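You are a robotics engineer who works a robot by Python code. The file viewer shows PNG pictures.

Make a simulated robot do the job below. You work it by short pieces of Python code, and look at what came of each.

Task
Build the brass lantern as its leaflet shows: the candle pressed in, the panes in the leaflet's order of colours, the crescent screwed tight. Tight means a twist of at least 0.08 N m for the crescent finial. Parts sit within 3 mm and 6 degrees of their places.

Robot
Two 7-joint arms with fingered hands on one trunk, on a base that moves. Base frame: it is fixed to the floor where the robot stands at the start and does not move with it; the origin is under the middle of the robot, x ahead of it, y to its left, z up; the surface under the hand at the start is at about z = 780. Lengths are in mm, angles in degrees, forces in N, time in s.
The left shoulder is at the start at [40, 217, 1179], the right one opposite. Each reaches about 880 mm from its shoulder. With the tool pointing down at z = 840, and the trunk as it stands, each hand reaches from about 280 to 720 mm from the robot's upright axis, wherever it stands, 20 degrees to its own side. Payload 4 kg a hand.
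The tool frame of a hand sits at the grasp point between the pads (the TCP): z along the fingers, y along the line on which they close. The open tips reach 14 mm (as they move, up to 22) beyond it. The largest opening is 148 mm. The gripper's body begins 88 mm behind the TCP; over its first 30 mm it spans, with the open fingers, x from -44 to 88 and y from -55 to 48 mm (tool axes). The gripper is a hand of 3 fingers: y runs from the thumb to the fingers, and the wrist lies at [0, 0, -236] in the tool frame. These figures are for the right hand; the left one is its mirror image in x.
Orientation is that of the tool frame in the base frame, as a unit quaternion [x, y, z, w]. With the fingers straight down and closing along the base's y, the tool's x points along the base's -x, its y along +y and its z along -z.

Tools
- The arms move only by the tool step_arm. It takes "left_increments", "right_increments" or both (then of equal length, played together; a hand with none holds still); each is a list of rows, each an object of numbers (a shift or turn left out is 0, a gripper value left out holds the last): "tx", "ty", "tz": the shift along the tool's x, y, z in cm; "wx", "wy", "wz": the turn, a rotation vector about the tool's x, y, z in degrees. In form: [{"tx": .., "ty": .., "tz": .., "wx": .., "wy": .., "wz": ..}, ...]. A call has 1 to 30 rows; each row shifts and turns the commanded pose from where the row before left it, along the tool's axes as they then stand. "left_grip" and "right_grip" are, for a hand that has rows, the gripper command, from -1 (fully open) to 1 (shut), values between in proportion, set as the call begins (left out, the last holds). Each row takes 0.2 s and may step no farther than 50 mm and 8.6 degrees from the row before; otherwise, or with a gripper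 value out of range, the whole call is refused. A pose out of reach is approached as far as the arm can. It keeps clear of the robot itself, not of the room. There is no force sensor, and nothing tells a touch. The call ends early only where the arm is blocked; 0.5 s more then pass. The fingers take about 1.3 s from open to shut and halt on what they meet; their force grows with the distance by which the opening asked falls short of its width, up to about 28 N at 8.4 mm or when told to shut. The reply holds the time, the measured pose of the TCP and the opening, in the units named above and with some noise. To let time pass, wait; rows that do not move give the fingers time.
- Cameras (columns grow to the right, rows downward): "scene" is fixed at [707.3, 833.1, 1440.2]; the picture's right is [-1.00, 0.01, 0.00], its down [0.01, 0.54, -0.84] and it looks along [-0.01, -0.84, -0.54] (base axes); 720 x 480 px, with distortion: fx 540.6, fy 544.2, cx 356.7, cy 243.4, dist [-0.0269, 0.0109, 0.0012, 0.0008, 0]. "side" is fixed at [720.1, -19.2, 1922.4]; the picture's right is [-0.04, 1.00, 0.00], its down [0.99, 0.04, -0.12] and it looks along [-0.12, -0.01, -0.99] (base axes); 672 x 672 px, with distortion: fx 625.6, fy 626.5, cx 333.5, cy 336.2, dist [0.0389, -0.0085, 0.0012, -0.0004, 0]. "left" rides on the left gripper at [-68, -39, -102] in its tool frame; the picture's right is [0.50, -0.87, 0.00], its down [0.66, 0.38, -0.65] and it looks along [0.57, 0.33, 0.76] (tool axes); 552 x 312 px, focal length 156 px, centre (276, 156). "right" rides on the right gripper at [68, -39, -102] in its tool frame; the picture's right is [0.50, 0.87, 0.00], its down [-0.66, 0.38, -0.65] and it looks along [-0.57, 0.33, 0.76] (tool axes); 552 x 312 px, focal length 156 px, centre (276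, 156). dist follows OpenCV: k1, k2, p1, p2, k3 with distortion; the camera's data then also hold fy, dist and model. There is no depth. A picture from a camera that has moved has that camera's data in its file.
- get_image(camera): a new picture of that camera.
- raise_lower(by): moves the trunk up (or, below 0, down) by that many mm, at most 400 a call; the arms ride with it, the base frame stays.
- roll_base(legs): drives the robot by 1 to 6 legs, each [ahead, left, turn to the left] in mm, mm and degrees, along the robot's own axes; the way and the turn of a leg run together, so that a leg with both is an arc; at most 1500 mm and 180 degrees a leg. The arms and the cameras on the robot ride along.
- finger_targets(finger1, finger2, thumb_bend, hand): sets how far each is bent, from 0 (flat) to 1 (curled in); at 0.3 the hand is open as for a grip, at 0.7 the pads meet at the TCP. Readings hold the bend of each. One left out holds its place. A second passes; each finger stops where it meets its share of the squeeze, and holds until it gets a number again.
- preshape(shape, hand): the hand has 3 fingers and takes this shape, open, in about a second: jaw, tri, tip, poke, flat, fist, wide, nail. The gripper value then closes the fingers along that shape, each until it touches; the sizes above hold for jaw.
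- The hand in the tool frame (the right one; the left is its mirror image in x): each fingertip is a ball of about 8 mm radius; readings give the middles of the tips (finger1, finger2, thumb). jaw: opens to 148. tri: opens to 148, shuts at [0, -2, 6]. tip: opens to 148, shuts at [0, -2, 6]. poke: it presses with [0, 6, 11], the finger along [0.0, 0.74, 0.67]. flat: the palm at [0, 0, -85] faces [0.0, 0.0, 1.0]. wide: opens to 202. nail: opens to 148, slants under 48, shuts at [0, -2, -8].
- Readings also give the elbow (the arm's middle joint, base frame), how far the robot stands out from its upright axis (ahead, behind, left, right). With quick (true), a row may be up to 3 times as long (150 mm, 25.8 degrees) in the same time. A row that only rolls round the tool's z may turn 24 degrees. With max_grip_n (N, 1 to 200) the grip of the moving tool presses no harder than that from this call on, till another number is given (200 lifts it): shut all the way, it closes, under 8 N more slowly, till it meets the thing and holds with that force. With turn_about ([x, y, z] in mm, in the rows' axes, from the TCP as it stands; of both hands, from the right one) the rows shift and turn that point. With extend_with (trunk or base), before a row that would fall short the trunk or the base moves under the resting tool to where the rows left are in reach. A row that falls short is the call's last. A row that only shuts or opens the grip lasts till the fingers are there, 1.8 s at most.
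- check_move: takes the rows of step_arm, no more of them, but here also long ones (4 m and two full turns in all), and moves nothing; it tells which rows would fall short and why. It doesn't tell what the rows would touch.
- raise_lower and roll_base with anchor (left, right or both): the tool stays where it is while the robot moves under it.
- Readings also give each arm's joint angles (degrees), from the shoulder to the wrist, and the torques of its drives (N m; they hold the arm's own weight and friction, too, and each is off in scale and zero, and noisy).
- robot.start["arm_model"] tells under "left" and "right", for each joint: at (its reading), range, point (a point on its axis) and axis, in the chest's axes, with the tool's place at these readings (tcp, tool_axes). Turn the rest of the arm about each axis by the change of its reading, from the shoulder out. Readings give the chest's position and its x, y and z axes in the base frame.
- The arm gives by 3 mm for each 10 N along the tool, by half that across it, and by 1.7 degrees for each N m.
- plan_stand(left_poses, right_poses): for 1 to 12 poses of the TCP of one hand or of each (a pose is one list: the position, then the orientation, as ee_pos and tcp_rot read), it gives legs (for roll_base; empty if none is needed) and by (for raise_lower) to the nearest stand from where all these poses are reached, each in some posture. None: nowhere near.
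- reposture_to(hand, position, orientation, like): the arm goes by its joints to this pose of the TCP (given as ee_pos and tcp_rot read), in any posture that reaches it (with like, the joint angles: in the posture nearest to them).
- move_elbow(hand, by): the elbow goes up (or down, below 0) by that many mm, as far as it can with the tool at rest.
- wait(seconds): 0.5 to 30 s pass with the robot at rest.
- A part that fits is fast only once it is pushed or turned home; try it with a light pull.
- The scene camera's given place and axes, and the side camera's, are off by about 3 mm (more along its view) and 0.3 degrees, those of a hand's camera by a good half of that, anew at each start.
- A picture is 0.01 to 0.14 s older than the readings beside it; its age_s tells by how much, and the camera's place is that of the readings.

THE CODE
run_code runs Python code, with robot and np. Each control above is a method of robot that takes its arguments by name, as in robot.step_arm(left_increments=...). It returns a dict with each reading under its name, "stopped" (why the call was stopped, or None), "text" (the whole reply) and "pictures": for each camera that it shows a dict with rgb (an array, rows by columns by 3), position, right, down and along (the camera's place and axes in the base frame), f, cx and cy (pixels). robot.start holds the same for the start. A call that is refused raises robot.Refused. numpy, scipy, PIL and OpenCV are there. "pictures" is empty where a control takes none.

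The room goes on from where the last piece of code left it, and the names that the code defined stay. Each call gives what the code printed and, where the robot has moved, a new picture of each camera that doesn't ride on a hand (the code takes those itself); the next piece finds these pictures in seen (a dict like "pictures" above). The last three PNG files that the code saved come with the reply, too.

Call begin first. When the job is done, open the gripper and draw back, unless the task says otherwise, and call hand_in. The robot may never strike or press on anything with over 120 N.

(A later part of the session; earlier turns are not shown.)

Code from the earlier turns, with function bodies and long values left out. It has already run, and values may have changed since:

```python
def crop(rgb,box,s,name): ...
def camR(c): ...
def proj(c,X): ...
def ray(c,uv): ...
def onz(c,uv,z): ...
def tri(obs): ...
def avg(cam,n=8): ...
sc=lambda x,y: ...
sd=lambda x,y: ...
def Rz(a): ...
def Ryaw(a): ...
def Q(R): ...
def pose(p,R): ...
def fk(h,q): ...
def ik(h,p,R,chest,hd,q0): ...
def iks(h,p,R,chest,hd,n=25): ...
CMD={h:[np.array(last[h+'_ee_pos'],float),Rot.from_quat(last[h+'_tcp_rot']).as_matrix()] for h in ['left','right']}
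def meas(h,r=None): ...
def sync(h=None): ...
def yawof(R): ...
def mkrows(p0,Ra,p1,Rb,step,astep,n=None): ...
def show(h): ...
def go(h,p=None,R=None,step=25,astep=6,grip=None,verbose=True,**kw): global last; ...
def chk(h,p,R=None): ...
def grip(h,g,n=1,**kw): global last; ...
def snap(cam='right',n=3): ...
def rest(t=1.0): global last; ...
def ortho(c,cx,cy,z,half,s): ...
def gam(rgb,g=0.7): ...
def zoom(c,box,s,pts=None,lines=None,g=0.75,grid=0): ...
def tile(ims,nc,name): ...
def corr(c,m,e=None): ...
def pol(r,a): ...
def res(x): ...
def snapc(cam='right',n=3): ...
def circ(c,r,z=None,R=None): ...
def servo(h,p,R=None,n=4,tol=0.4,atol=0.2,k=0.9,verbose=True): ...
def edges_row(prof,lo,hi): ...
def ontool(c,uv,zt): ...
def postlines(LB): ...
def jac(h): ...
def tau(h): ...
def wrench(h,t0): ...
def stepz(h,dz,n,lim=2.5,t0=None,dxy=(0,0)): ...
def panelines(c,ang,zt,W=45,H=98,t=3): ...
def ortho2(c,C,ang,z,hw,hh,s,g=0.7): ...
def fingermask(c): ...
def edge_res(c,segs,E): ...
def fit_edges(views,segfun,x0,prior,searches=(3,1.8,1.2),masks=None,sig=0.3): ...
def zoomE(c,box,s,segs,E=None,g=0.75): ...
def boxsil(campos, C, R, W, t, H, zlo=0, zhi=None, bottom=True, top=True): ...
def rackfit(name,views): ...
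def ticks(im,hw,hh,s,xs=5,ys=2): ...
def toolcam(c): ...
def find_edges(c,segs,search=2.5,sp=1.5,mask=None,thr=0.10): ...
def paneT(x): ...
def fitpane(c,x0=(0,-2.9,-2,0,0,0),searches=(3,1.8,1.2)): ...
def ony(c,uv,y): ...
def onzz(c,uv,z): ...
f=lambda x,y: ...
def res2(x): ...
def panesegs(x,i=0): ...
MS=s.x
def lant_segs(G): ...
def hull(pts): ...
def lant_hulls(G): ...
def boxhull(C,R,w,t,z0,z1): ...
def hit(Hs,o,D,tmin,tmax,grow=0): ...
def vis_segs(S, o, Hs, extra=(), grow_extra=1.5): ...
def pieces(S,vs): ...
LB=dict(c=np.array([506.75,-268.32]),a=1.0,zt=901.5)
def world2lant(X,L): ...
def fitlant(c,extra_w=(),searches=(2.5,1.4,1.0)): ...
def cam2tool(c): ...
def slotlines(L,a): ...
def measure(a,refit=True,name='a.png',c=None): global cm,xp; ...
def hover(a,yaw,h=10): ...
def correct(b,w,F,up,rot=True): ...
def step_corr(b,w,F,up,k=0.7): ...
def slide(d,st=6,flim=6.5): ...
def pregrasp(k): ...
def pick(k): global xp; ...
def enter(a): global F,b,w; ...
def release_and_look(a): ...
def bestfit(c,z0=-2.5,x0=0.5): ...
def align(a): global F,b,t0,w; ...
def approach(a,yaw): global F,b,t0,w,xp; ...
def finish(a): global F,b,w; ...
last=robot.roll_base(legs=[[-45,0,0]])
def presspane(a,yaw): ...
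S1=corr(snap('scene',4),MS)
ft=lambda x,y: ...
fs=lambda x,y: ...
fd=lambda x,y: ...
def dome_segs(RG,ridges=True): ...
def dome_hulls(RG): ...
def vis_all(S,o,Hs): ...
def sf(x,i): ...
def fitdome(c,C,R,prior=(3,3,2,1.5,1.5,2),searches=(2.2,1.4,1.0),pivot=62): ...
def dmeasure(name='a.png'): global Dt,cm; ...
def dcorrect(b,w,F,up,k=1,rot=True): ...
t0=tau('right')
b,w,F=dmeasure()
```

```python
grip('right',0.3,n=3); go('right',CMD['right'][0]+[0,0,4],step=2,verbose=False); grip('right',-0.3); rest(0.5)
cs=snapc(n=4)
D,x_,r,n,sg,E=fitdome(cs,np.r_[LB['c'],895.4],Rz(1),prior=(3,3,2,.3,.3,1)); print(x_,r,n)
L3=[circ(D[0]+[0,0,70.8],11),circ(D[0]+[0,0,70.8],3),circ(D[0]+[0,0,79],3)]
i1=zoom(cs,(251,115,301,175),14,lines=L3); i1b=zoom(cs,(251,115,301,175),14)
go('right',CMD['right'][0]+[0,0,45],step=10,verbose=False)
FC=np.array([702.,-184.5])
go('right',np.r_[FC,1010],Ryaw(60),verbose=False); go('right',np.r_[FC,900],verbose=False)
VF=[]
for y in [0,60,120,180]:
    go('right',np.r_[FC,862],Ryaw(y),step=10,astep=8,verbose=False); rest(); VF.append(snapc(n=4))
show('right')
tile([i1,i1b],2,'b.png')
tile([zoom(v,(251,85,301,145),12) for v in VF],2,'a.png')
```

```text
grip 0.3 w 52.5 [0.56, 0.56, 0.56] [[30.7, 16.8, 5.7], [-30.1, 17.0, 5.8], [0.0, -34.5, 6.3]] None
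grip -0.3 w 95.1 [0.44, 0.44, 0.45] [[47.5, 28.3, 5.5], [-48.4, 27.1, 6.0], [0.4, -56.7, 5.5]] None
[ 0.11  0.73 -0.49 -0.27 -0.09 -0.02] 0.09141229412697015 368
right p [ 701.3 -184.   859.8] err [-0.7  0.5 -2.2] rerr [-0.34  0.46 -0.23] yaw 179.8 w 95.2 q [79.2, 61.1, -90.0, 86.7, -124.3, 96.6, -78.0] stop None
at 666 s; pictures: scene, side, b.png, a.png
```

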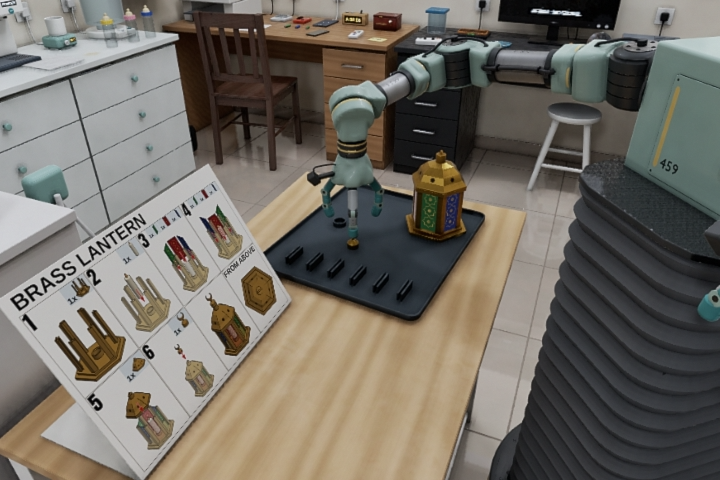

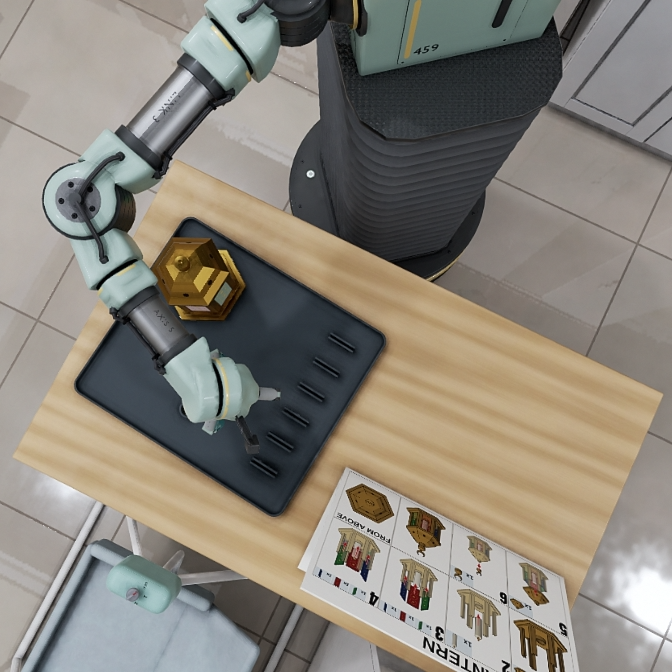

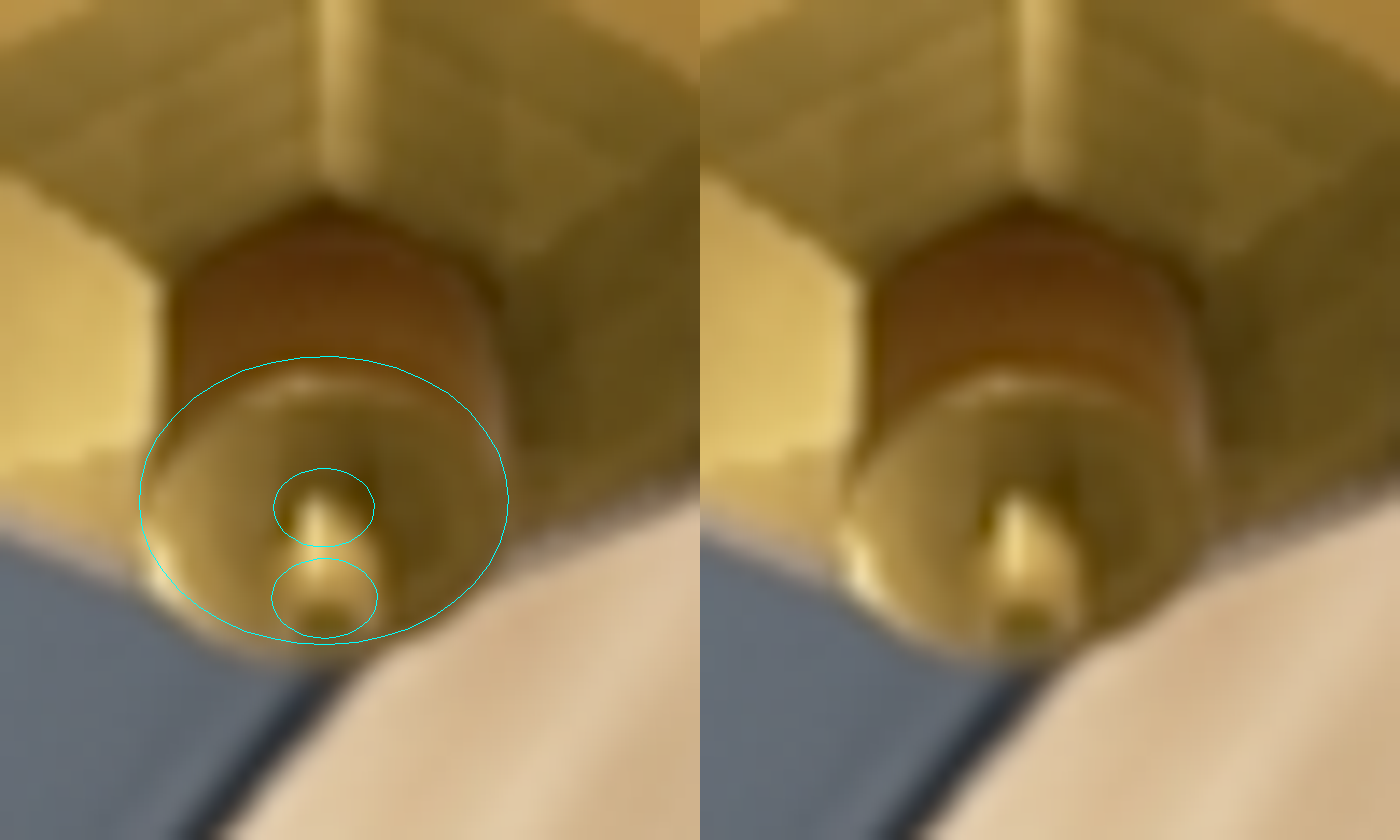

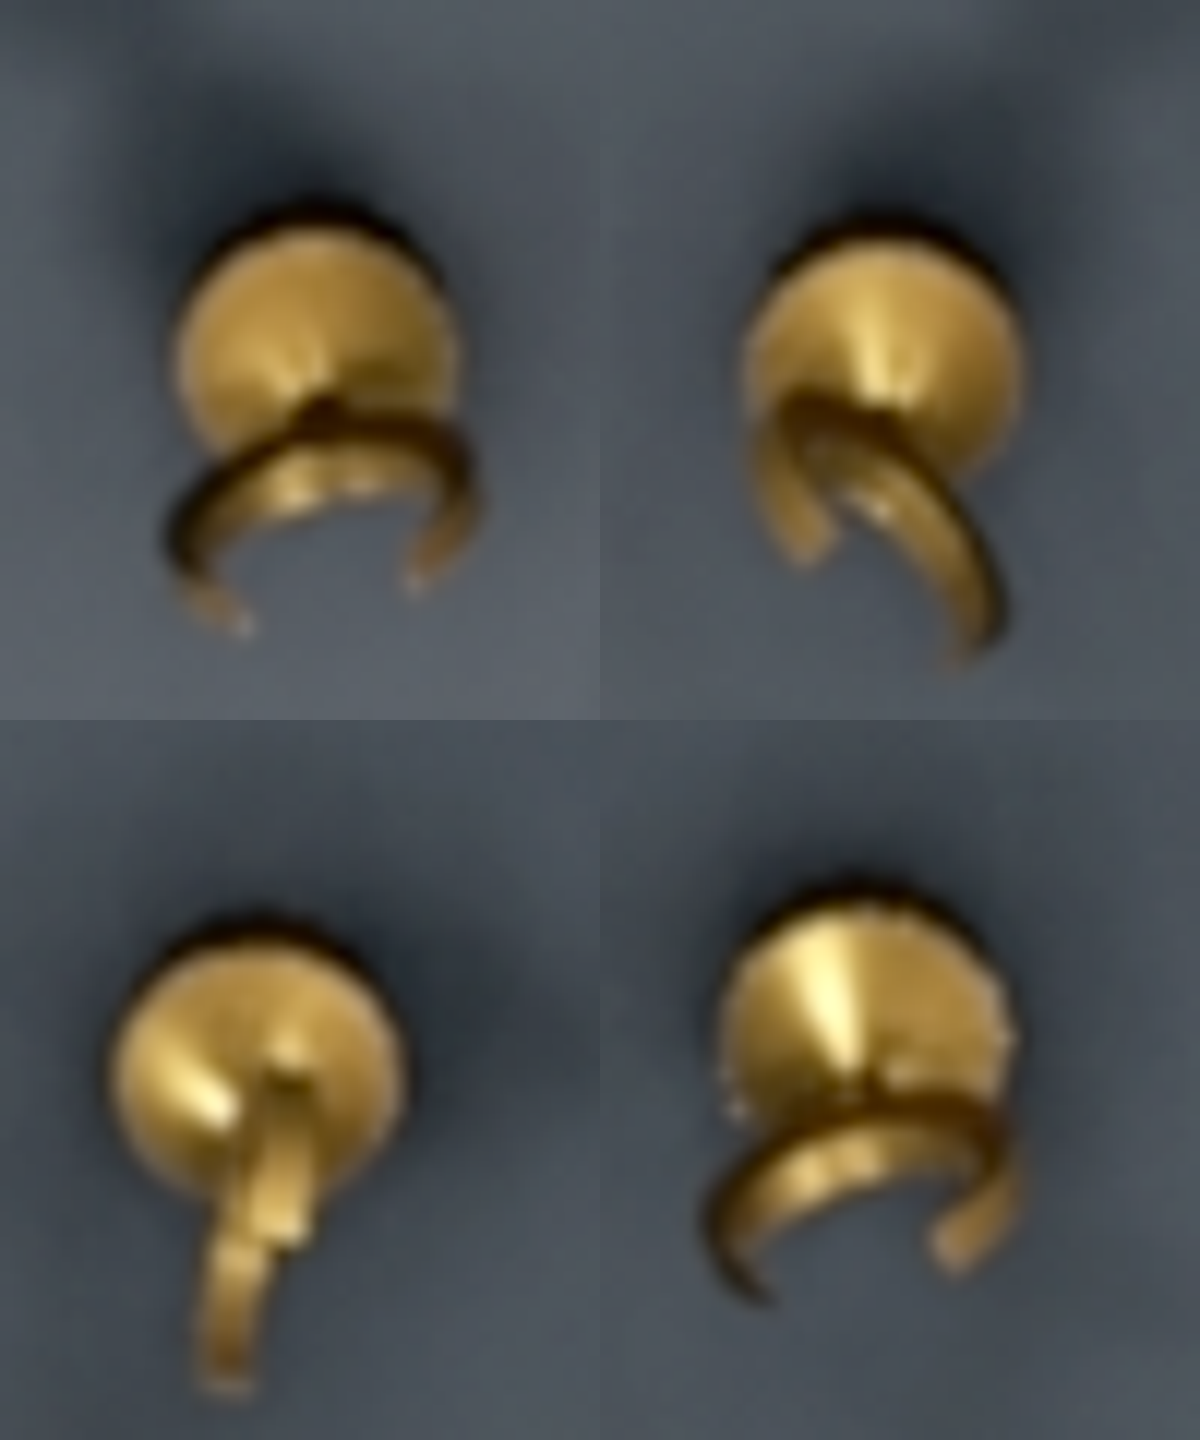

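```python
ff=lambda x,y:np.array((251+x%600/12,85+y%720/12))
Xf,r=tri(list(zip(VF,[ff(317,360),ff(885,372),ff(259,1080),ff(866,1040)]))); print(Xf,r)
print('dia',np.linalg.norm(onz(VF[2],ff(112,1080),Xf[2])-onz(VF[2],ff(406,1080),Xf[2])))
h1,r=tri(list(zip(VF,[ff(243,625),ff(808,560),ff(280,1235),ff(950,1262)]))); print(h1,r)
h2,r=tri(list(zip(VF,[ff(415,585),ff(960,665),ff(228,1385),ff(770,1298)]))); print(h2,r,np.degrees(np.arctan2(*(h2-h1)[1::-1])))
L=[circ(Xf,13),circ(Xf,13,784.5)]
bs=np.array([cam2tool(v)[0]-np.r_[FC,862] for v in VF]); print(bs.mean(0))
tile([zoom(v,(251,85,301,145),10,lines=L) for v in VF[1:3]]+[zoom(S1,(342,220,366,254),20,lines=L+[np.array([h1,h2])])],3,'a.png')
```

```text
[ 702.2  -182.23  790.84] [[0.4, 0.2], [0.4, 1.0], [0.7, -1.6], [-0.1, 0.4]]
dia 28.647849131440054
[ 707.79 -187.31  833.82] [[-0.4, -0.0], [0.8, 1.2], [0.3, -1.2], [-0.1, -0.0]]
[ 697.06 -176.76  833.18] [[0.3, -0.6], [-0.7, 1.2], [0.9, -1.0], [-0.3, 0.3]] 135.48249662292886
[ 0.17 -0.93 -3.5 ]
at 666 s; pictures: a.png
```

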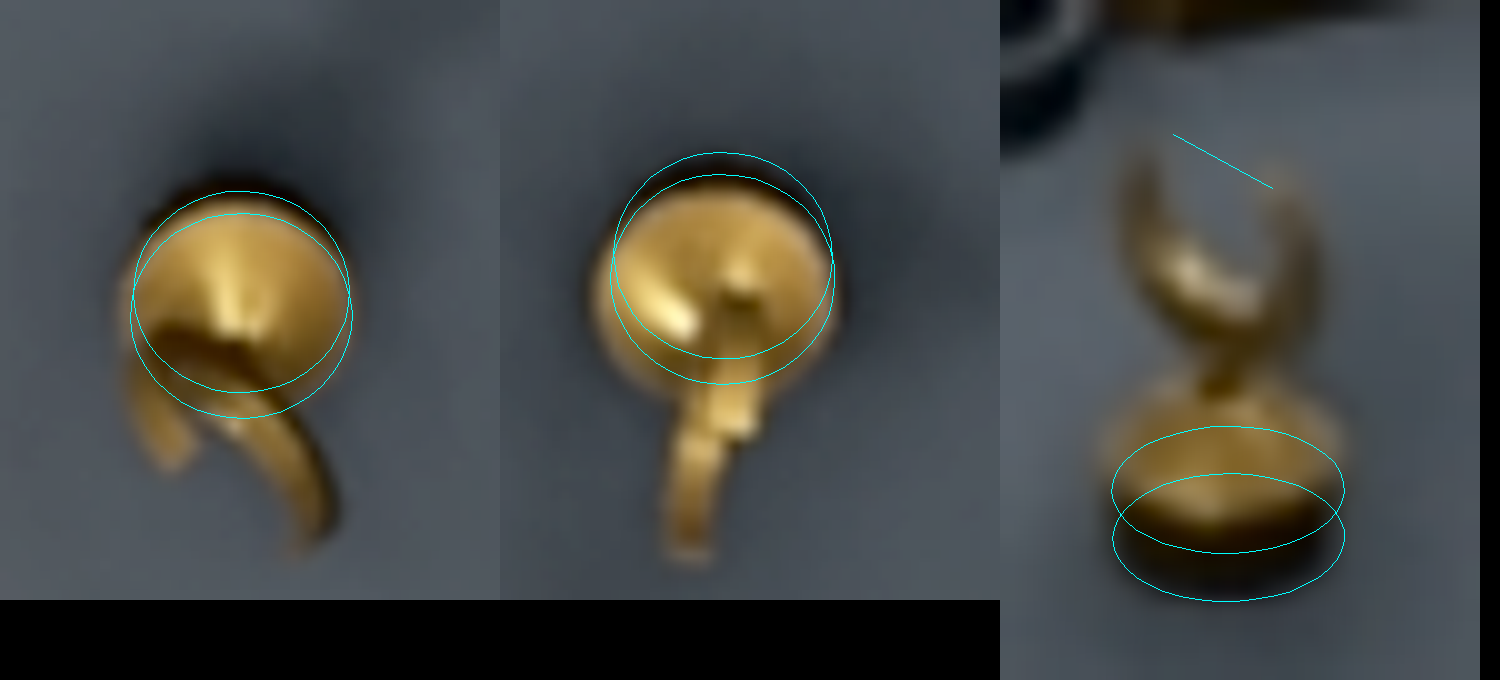

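```python
FC=np.array([702.3,-182.1]); BIAS=np.array([0.2,-0.9,-3.0])
go('right',np.r_[FC,850]-BIAS,Ryaw(195),astep=8,grip=0.3,verbose=False)
go('right',np.r_[FC,806]-BIAS,step=5); rest(0.7); t0=tau('right')
c=snapc(n=4)
for i in range(10):
    go('right',CMD['right'][0]+[0,0,-1.3],verbose=False); rest(0.5); Fz=wrench('right',t0)[2]; print(CMD['right'][0][2],meas('right')[0],round(Fz,1),[t[2] for t in last['right_fingertips']])
    if Fz>4: break
c2=snapc(n=4)
def fincirc(C,R=np.eye(3)): return [circ(C,13.5,R=R)]
ct=toolcam(c2)
tile([zoom(toolcam(c),(226,85,326,195),8,lines=[circ([0,0,10],13.5)]),zoom(ct,(226,85,326,195),8,lines=[circ([0,0,3],13.5),circ([0,0,14.5],13.5)])],2,'a.png')
```

```text
right p [ 702.9 -181.5  804.1] err [ 0.8 -0.3 -4.9] rerr [-0.5   0.28  0.06] yaw -164.9 w 51.8 q [73.8, 58.7, -91.4, 83.2, -122.9, 88.4, -90.4] stop None
807.7 [ 702.  -181.7  804.3] -0.0 [6.0, 5.2, 6.1]
806.4000000000001 [ 701.4 -183.3  804.6] 1.1 [6.0, 5.2, 6.1]
805.1000000000001 [ 702.4 -181.7  801.9] 0.0 [6.0, 5.2, 6.1]
803.8000000000002 [ 701.  -182.1  801.3] 1.1 [6.0, 5.2, 6.1]
802.5000000000002 [ 701.4 -182.9  799. ] -0.5 [6.0, 5.2, 6.1]
801.2000000000003 [ 701.5 -182.1  798.7] 1.9 [6.4, 5.2, 6.1]
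799.9000000000003 [ 701.8 -181.6  798.6] 4.4 [5.3, 5.2, 6.1]
at 677 s; pictures: scene, side, a.png
```

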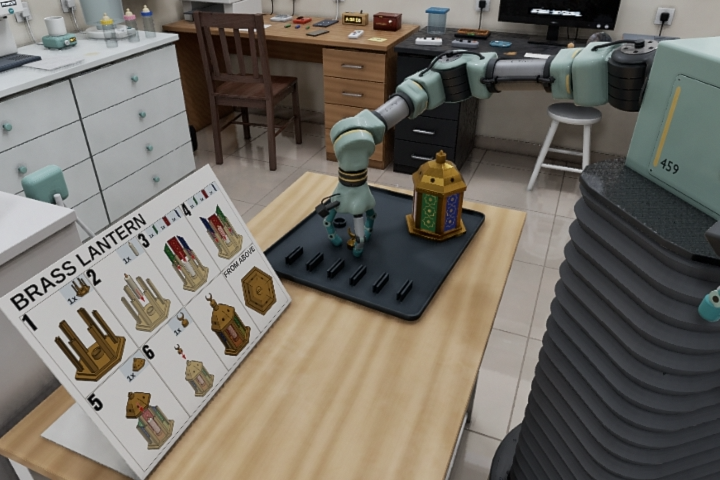

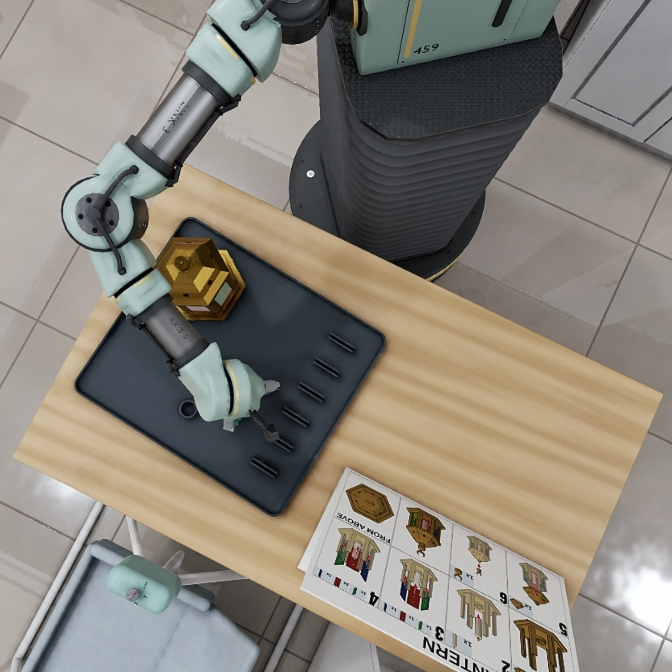

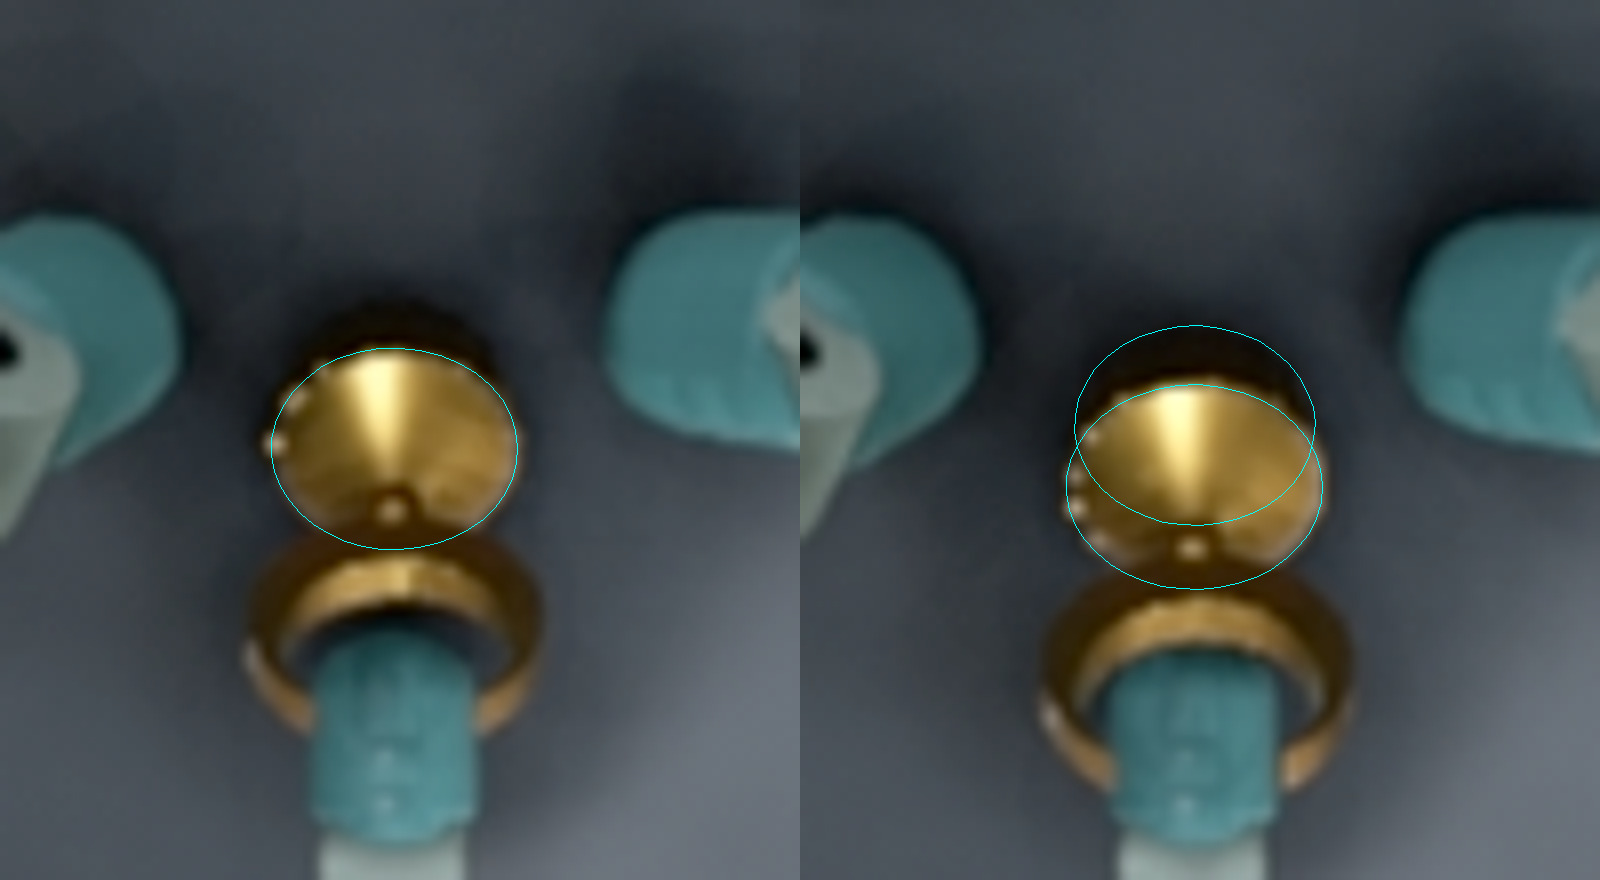

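```python
go('right',CMD['right'][0]+[0,0,2.0],verbose=False); rest(0.5)
grip('right',1.0,max_grip_n=6); c1=snapc(); grip('right',1.0,max_grip_n=12); rest(0.5); c2=snapc()
go('right',CMD['right'][0]+[0,0,8],step=2); go('right',CMD['right'][0]+[0,0,20],step=5); rest(1); c3=snapc(n=4); print(last['right_fingertips'],last['right_width'])
s=snap('scene'); 
tile([zoom(toolcam(c),(241,110,311,200),7,lines=[circ([0,0,3.5],13.5)]) for c in (c1,c2,c3)],3,'a.png')
zoom(s,(330,200,376,256),12).save('b.png')
```

```text
grip 1.0 w 23.9 [0.65, 0.65, 0.63] [[16.4, 9.4, 5.4], [-16.1, 9.9, 5.0], [-0.1, -17.5, 4.6]] None
grip 1.0 w 22.4 [0.65, 0.65, 0.64] [[16.4, 9.4, 5.4], [-15.5, 9.1, 4.4], [0.2, -16.8, 5.1]] None
right p [ 701.8 -182.   807.7] err [-0.3 -0.8 -2.2] rerr [-0.39  0.3   0.17] yaw -164.8 w 22.3 q [73.9, 59.0, -91.4, 83.5, -123.0, 88.5, -90.4] stop None
right p [ 701.2 -182.   828. ] err [-0.9 -0.8 -1.9] rerr [-0.39  0.3   0.17] yaw -164.8 w 22.3 q [76.4, 59.8, -91.6, 85.0, -123.1, 91.2, -91.0] stop None
[[16.4, 9.4, 5.4], [-15.5, 9.1, 4.4], [0.2, -16.8, 5.1]] 22.3
at 685 s; pictures: scene, side, a.png, b.png
```

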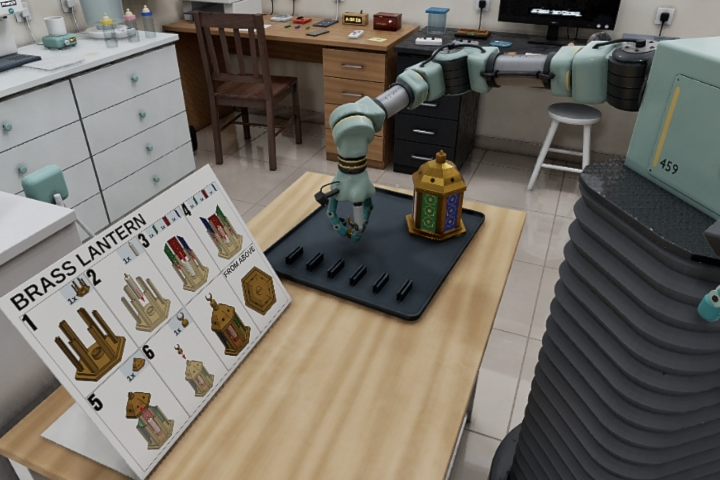

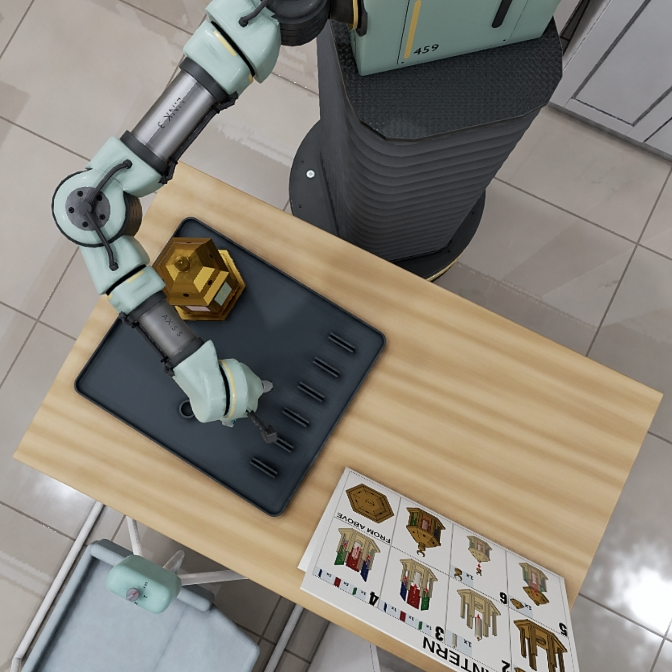

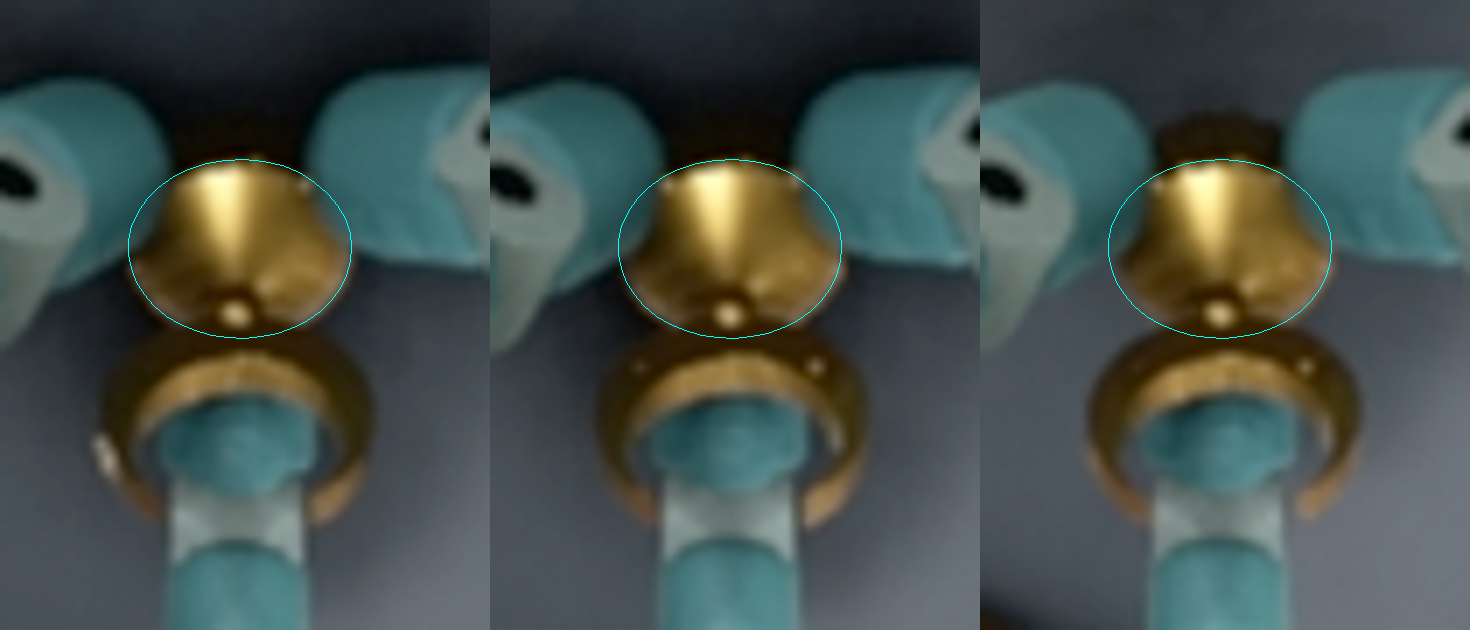

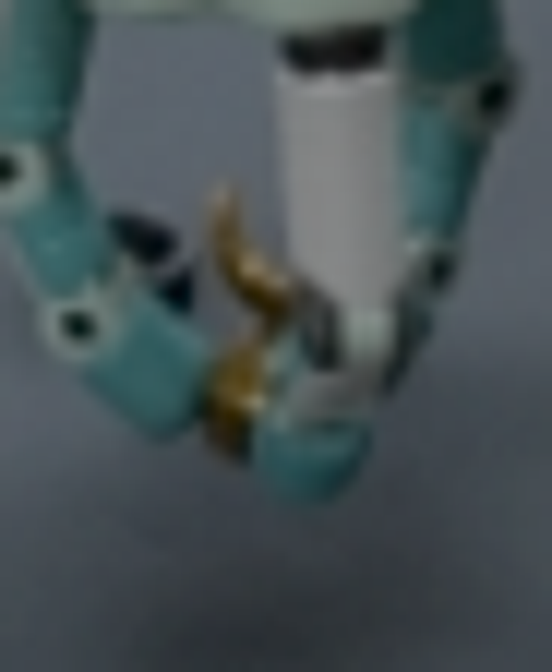

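```python
FOOT=np.array([0,0,14.3])
def fmeasure(name='a.png',save=True,q=False):
    global cm,Dw
    cm=c=snapc(n=3); tp,tR=cam2tool(c)
    Dw,x_,r,n,sg,E=fitdome(c,np.r_[LB['c'],895.4],Rz(LB['a']),prior=(3,3,2,.15,.15,2),searches=(2.5,1.4,1),pivot=0)
    b=Dw[1].T@(tp+tR@FOOT-Dw[0])-[0,0,71.3]; ax=Dw[1].T@(-tR[:,2])
    print('foot rel knob top',b,'tilt',np.degrees(ax[:2]),'dome',x_,'%.2f'%r,n)
    if save:
        s=corr(snap('scene',3),MS)
        tile([zoomE(c,(216,50,336,200),6,sg),zoom(s,(415,115,465,175),15)],2,name)
    return b,np.degrees(ax[:2])
BIAS=np.array([0.3,-0.8,-2.0])
go('right',np.r_[FC,1030],step=20,verbose=False)
go('right',np.r_[LB['c'],1030]-BIAS,Ryaw(241),step=20,verbose=False)
go('right',np.r_[LB['c'],1001]-BIAS,step=5); rest(1); t0=tau('right')
b,ax=fmeasure()
```

```text
right p [ 506.5 -267.6 1001.5] err [ 0.25 -0.5  -1.5 ] rerr [-0.08  0.35 -0.07] yaw -119.1 w 22.3 q [110.5, 94.1, -97.8, 126.8, -128.1, 126.2, -147.2] stop None
foot rel knob top [ 0.55  0.82 21.52] tilt [0.24 0.07] dome [ 0.   -0.99 -1.73 -0.06 -0.06  0.22] 0.14 278
at 693 s; pictures: scene, side, a.png
```

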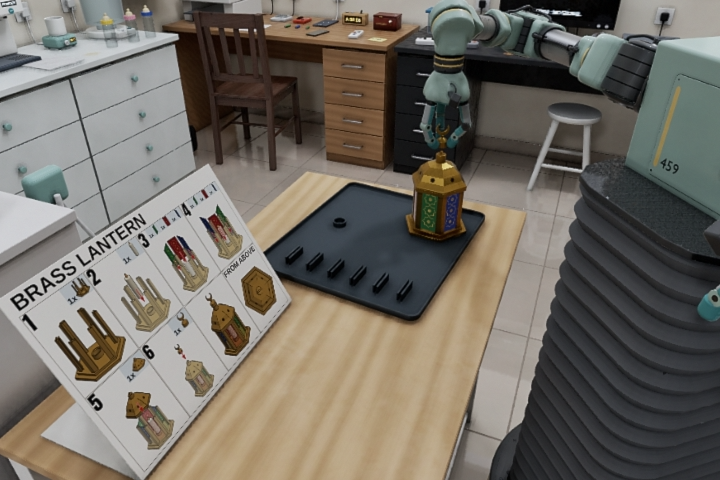

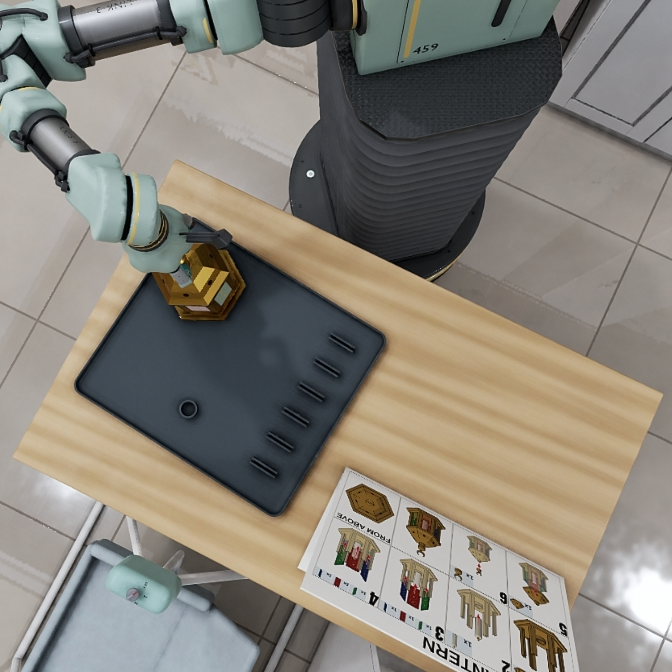

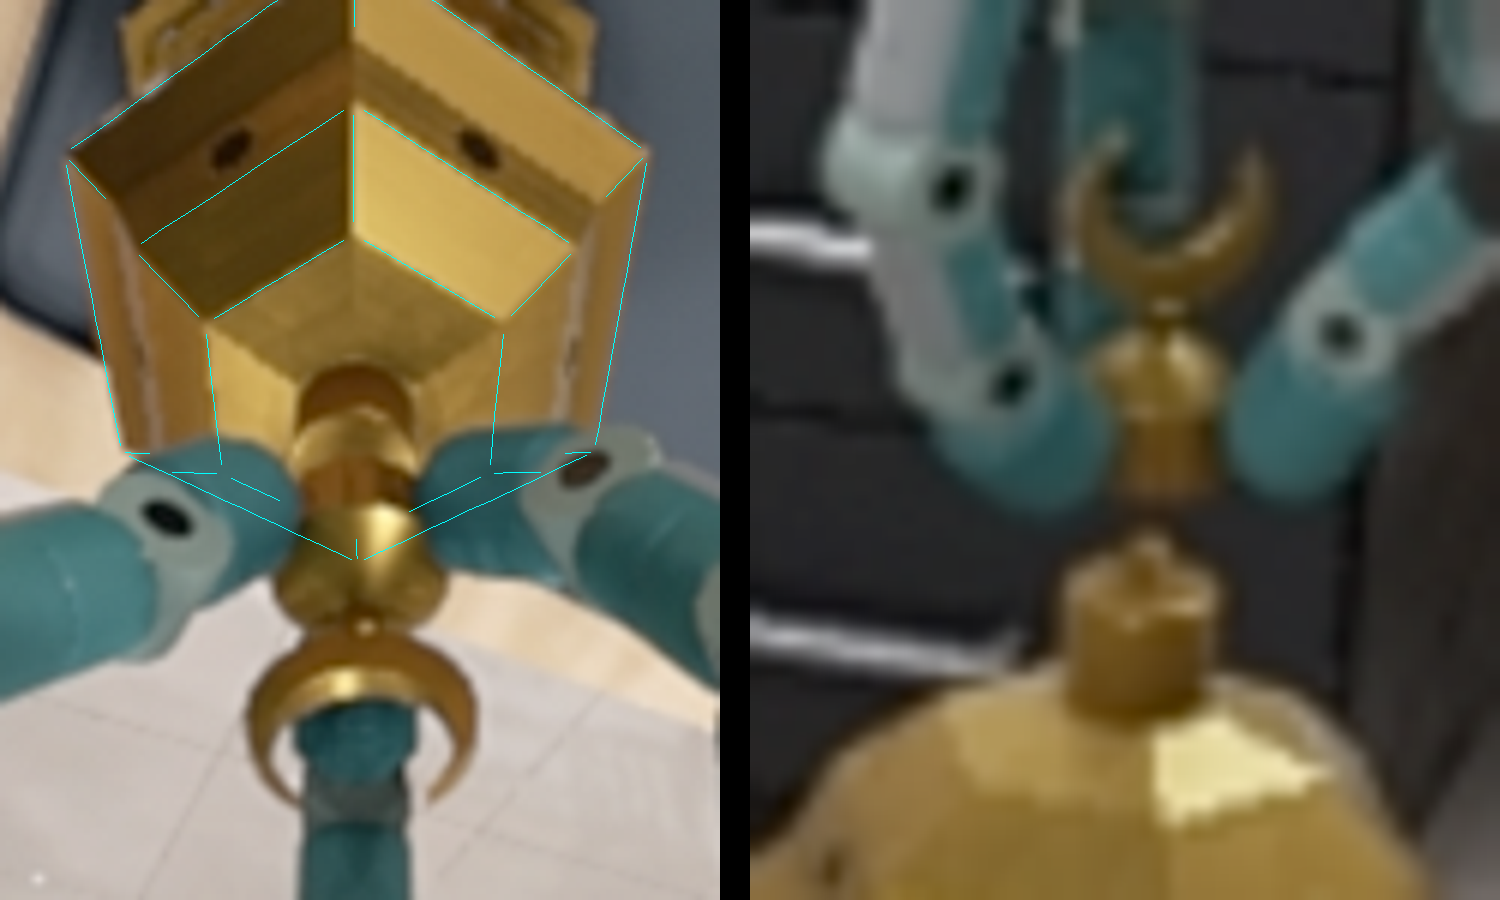

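```python
def fcorr(b,dz,k):
    go('right',CMD['right'][0]+Rz(LB['a'])@np.array([-k*b[0],-k*b[1],dz]),step=2.5,verbose=False); rest(0.6)
fcorr(b,14.5-b[2],0.8); b,ax=fmeasure(save=False); t0=tau('right')
fcorr(b,-2.5,0.5); b,ax=fmeasure(save=False)
for i in range(10):
    fcorr(b,-1.3,0.35 if b[2]>8 else 0.1); Fz=wrench('right',t0)[2]; print(CMD['right'][0],meas('right')[0][2],'F %.1f'%Fz,end=' ')
    b,ax=fmeasure(save=False)
    if Fz>3.5: break
b,ax=fmeasure()
```

```text
foot rel knob top [ 0.42 -0.56 14.87] tilt [0.3  0.01] dome [-0.66 -2.18 -0.15 -0.15 -0.07  0.23] 0.12 291
foot rel knob top [-0.31  0.2  11.46] tilt [ 0.33 -0.07] dome [ 1.08 -0.18 -0.45 -0.21 -0.07  0.12] 0.14 286
[ 505.72 -267.55  992.18] 989.4 F 2.4 foot rel knob top [-0.12  0.08 10.75] tilt [ 0.22 -0.06] dome [ 0.58 -0.44 -0.25 -0.2  -0.02  0.06] 0.13 291
[ 505.76 -267.58  990.88] 989.7 F 1.5 foot rel knob top [ 0.06 -0.08  9.11] tilt [ 0.3  -0.11] dome [-0.1  -1.93 -0.85 -0.22  0.03  0.17] 0.13 296
[ 505.74 -267.55  989.58] 987.5 F 2.4 foot rel knob top [-0.58 -0.14  8.41] tilt [0.27 0.04] dome [ 0.81 -2.09 -0.63 -0.08 -0.08  0.24] 0.13 295
[ 505.94 -267.5   988.28] 986.3 F 1.4 foot rel knob top [-0.08 -0.53  7.01] tilt [ 0.24 -0.02] dome [-0.52  0.17 -0.18 -0.04  0.13 -0.01] 0.13 294
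[ 505.95 -267.45  986.98] 986.0 F 2.4 foot rel knob top [-0.33 -0.68  5.61] tilt [0.17 0.11] dome [ 1.28  0.22 -0.2  -0.11  0.03  0.19] 0.13 290
[ 505.98 -267.38  985.68] 985.7 F 5.3 foot rel knob top [-0.28 -0.68  5.26] tilt [0.15 0.08] dome [ 1.31  0.23 -0.17 -0.12  0.02  0.13] 0.13 292
foot rel knob top [-0.28 -0.66  5.31] tilt [0.13 0.1 ] dome [ 1.29  0.23 -0.23 -0.11  0.03  0.12] 0.12 292
at 703 s; pictures: scene, side, a.png
```

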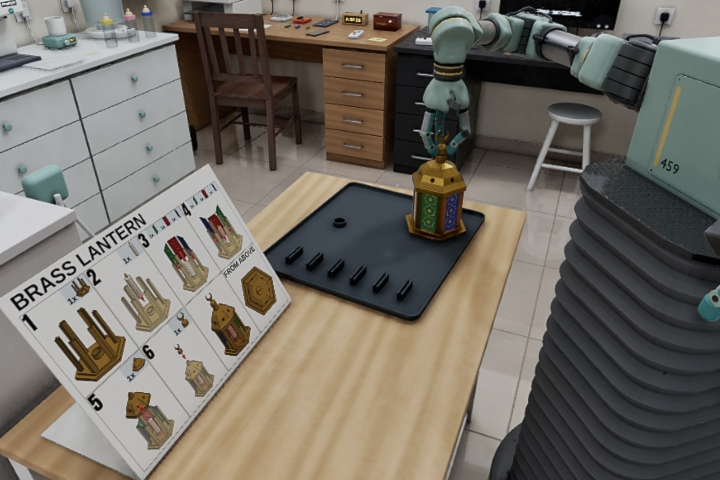

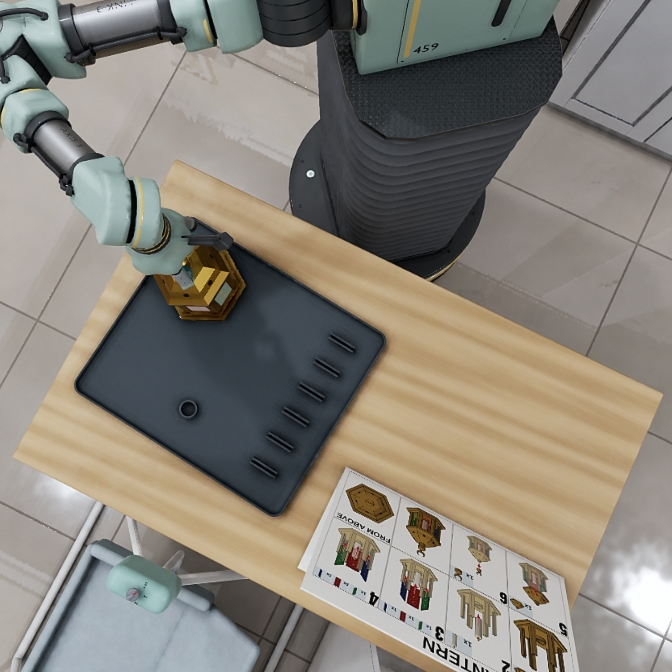

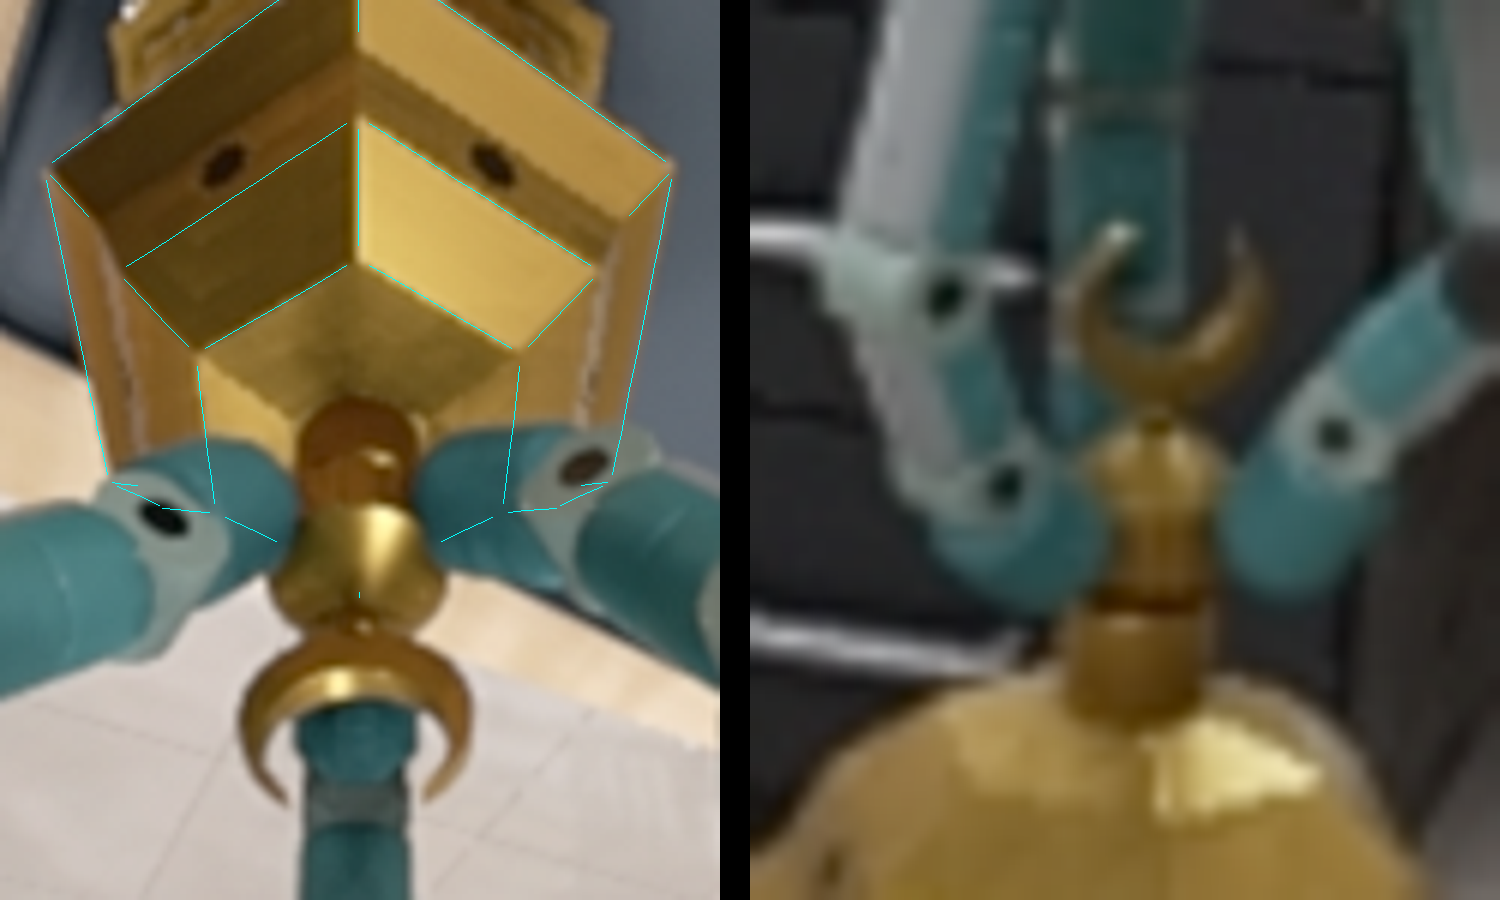

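```python
YAW=241.0
def t7(n=3):
    global last
    v=[tau('right')[6]]
    for i in range(n-1): rest(0.5); v.append(tau('right')[6])
    return np.mean(v)
def turn(d,dz=0,astep=6):
    global YAW
    YAW+=d; go('right',CMD['right'][0]+[0,0,dz],Ryaw(YAW),astep=astep,verbose=False)
print('t7 rest',t7(6))
for i in range(6):
    turn(-20,-0.1); T=t7(); print('yaw',YAW,'t7 %.3f'%T,'Fz %.1f'%wrench('right',t0)[2],'j7',last['right_joint angles'][6],last['right_width'])
    if i%3==2: b,ax=fmeasure()
    if abs(T)>0.2: break
```

```text
t7 rest -0.028333333333333332
yaw 221.0 t7 -0.020 Fz 5.8 j7 -125.0 23.7
yaw 201.0 t7 0.023 Fz 4.4 j7 -105.4 23.4
yaw 181.0 t7 -0.053 Fz 4.0 j7 -85.4 23.6
foot rel knob top [-0.68  0.16  5.29] tilt [0.25 0.49] dome [ 1.13  0.16 -1.26  0.09 -0.04 -0.09] 0.11 295
yaw 161.0 t7 -0.020 Fz 4.5 j7 -65.6 24.1
yaw 141.0 t7 -0.017 Fz 3.4 j7 -45.5 23.3
yaw 121.0 t7 -0.023 Fz 3.6 j7 -25.8 22.7
foot rel knob top [-0.5   0.18  4.85] tilt [ 0.53 -0.05] dome [-0.01  0.26 -0.17 -0.03 -0.06  0.17] 0.12 282
at 720 s; pictures: scene, side, a.png
```

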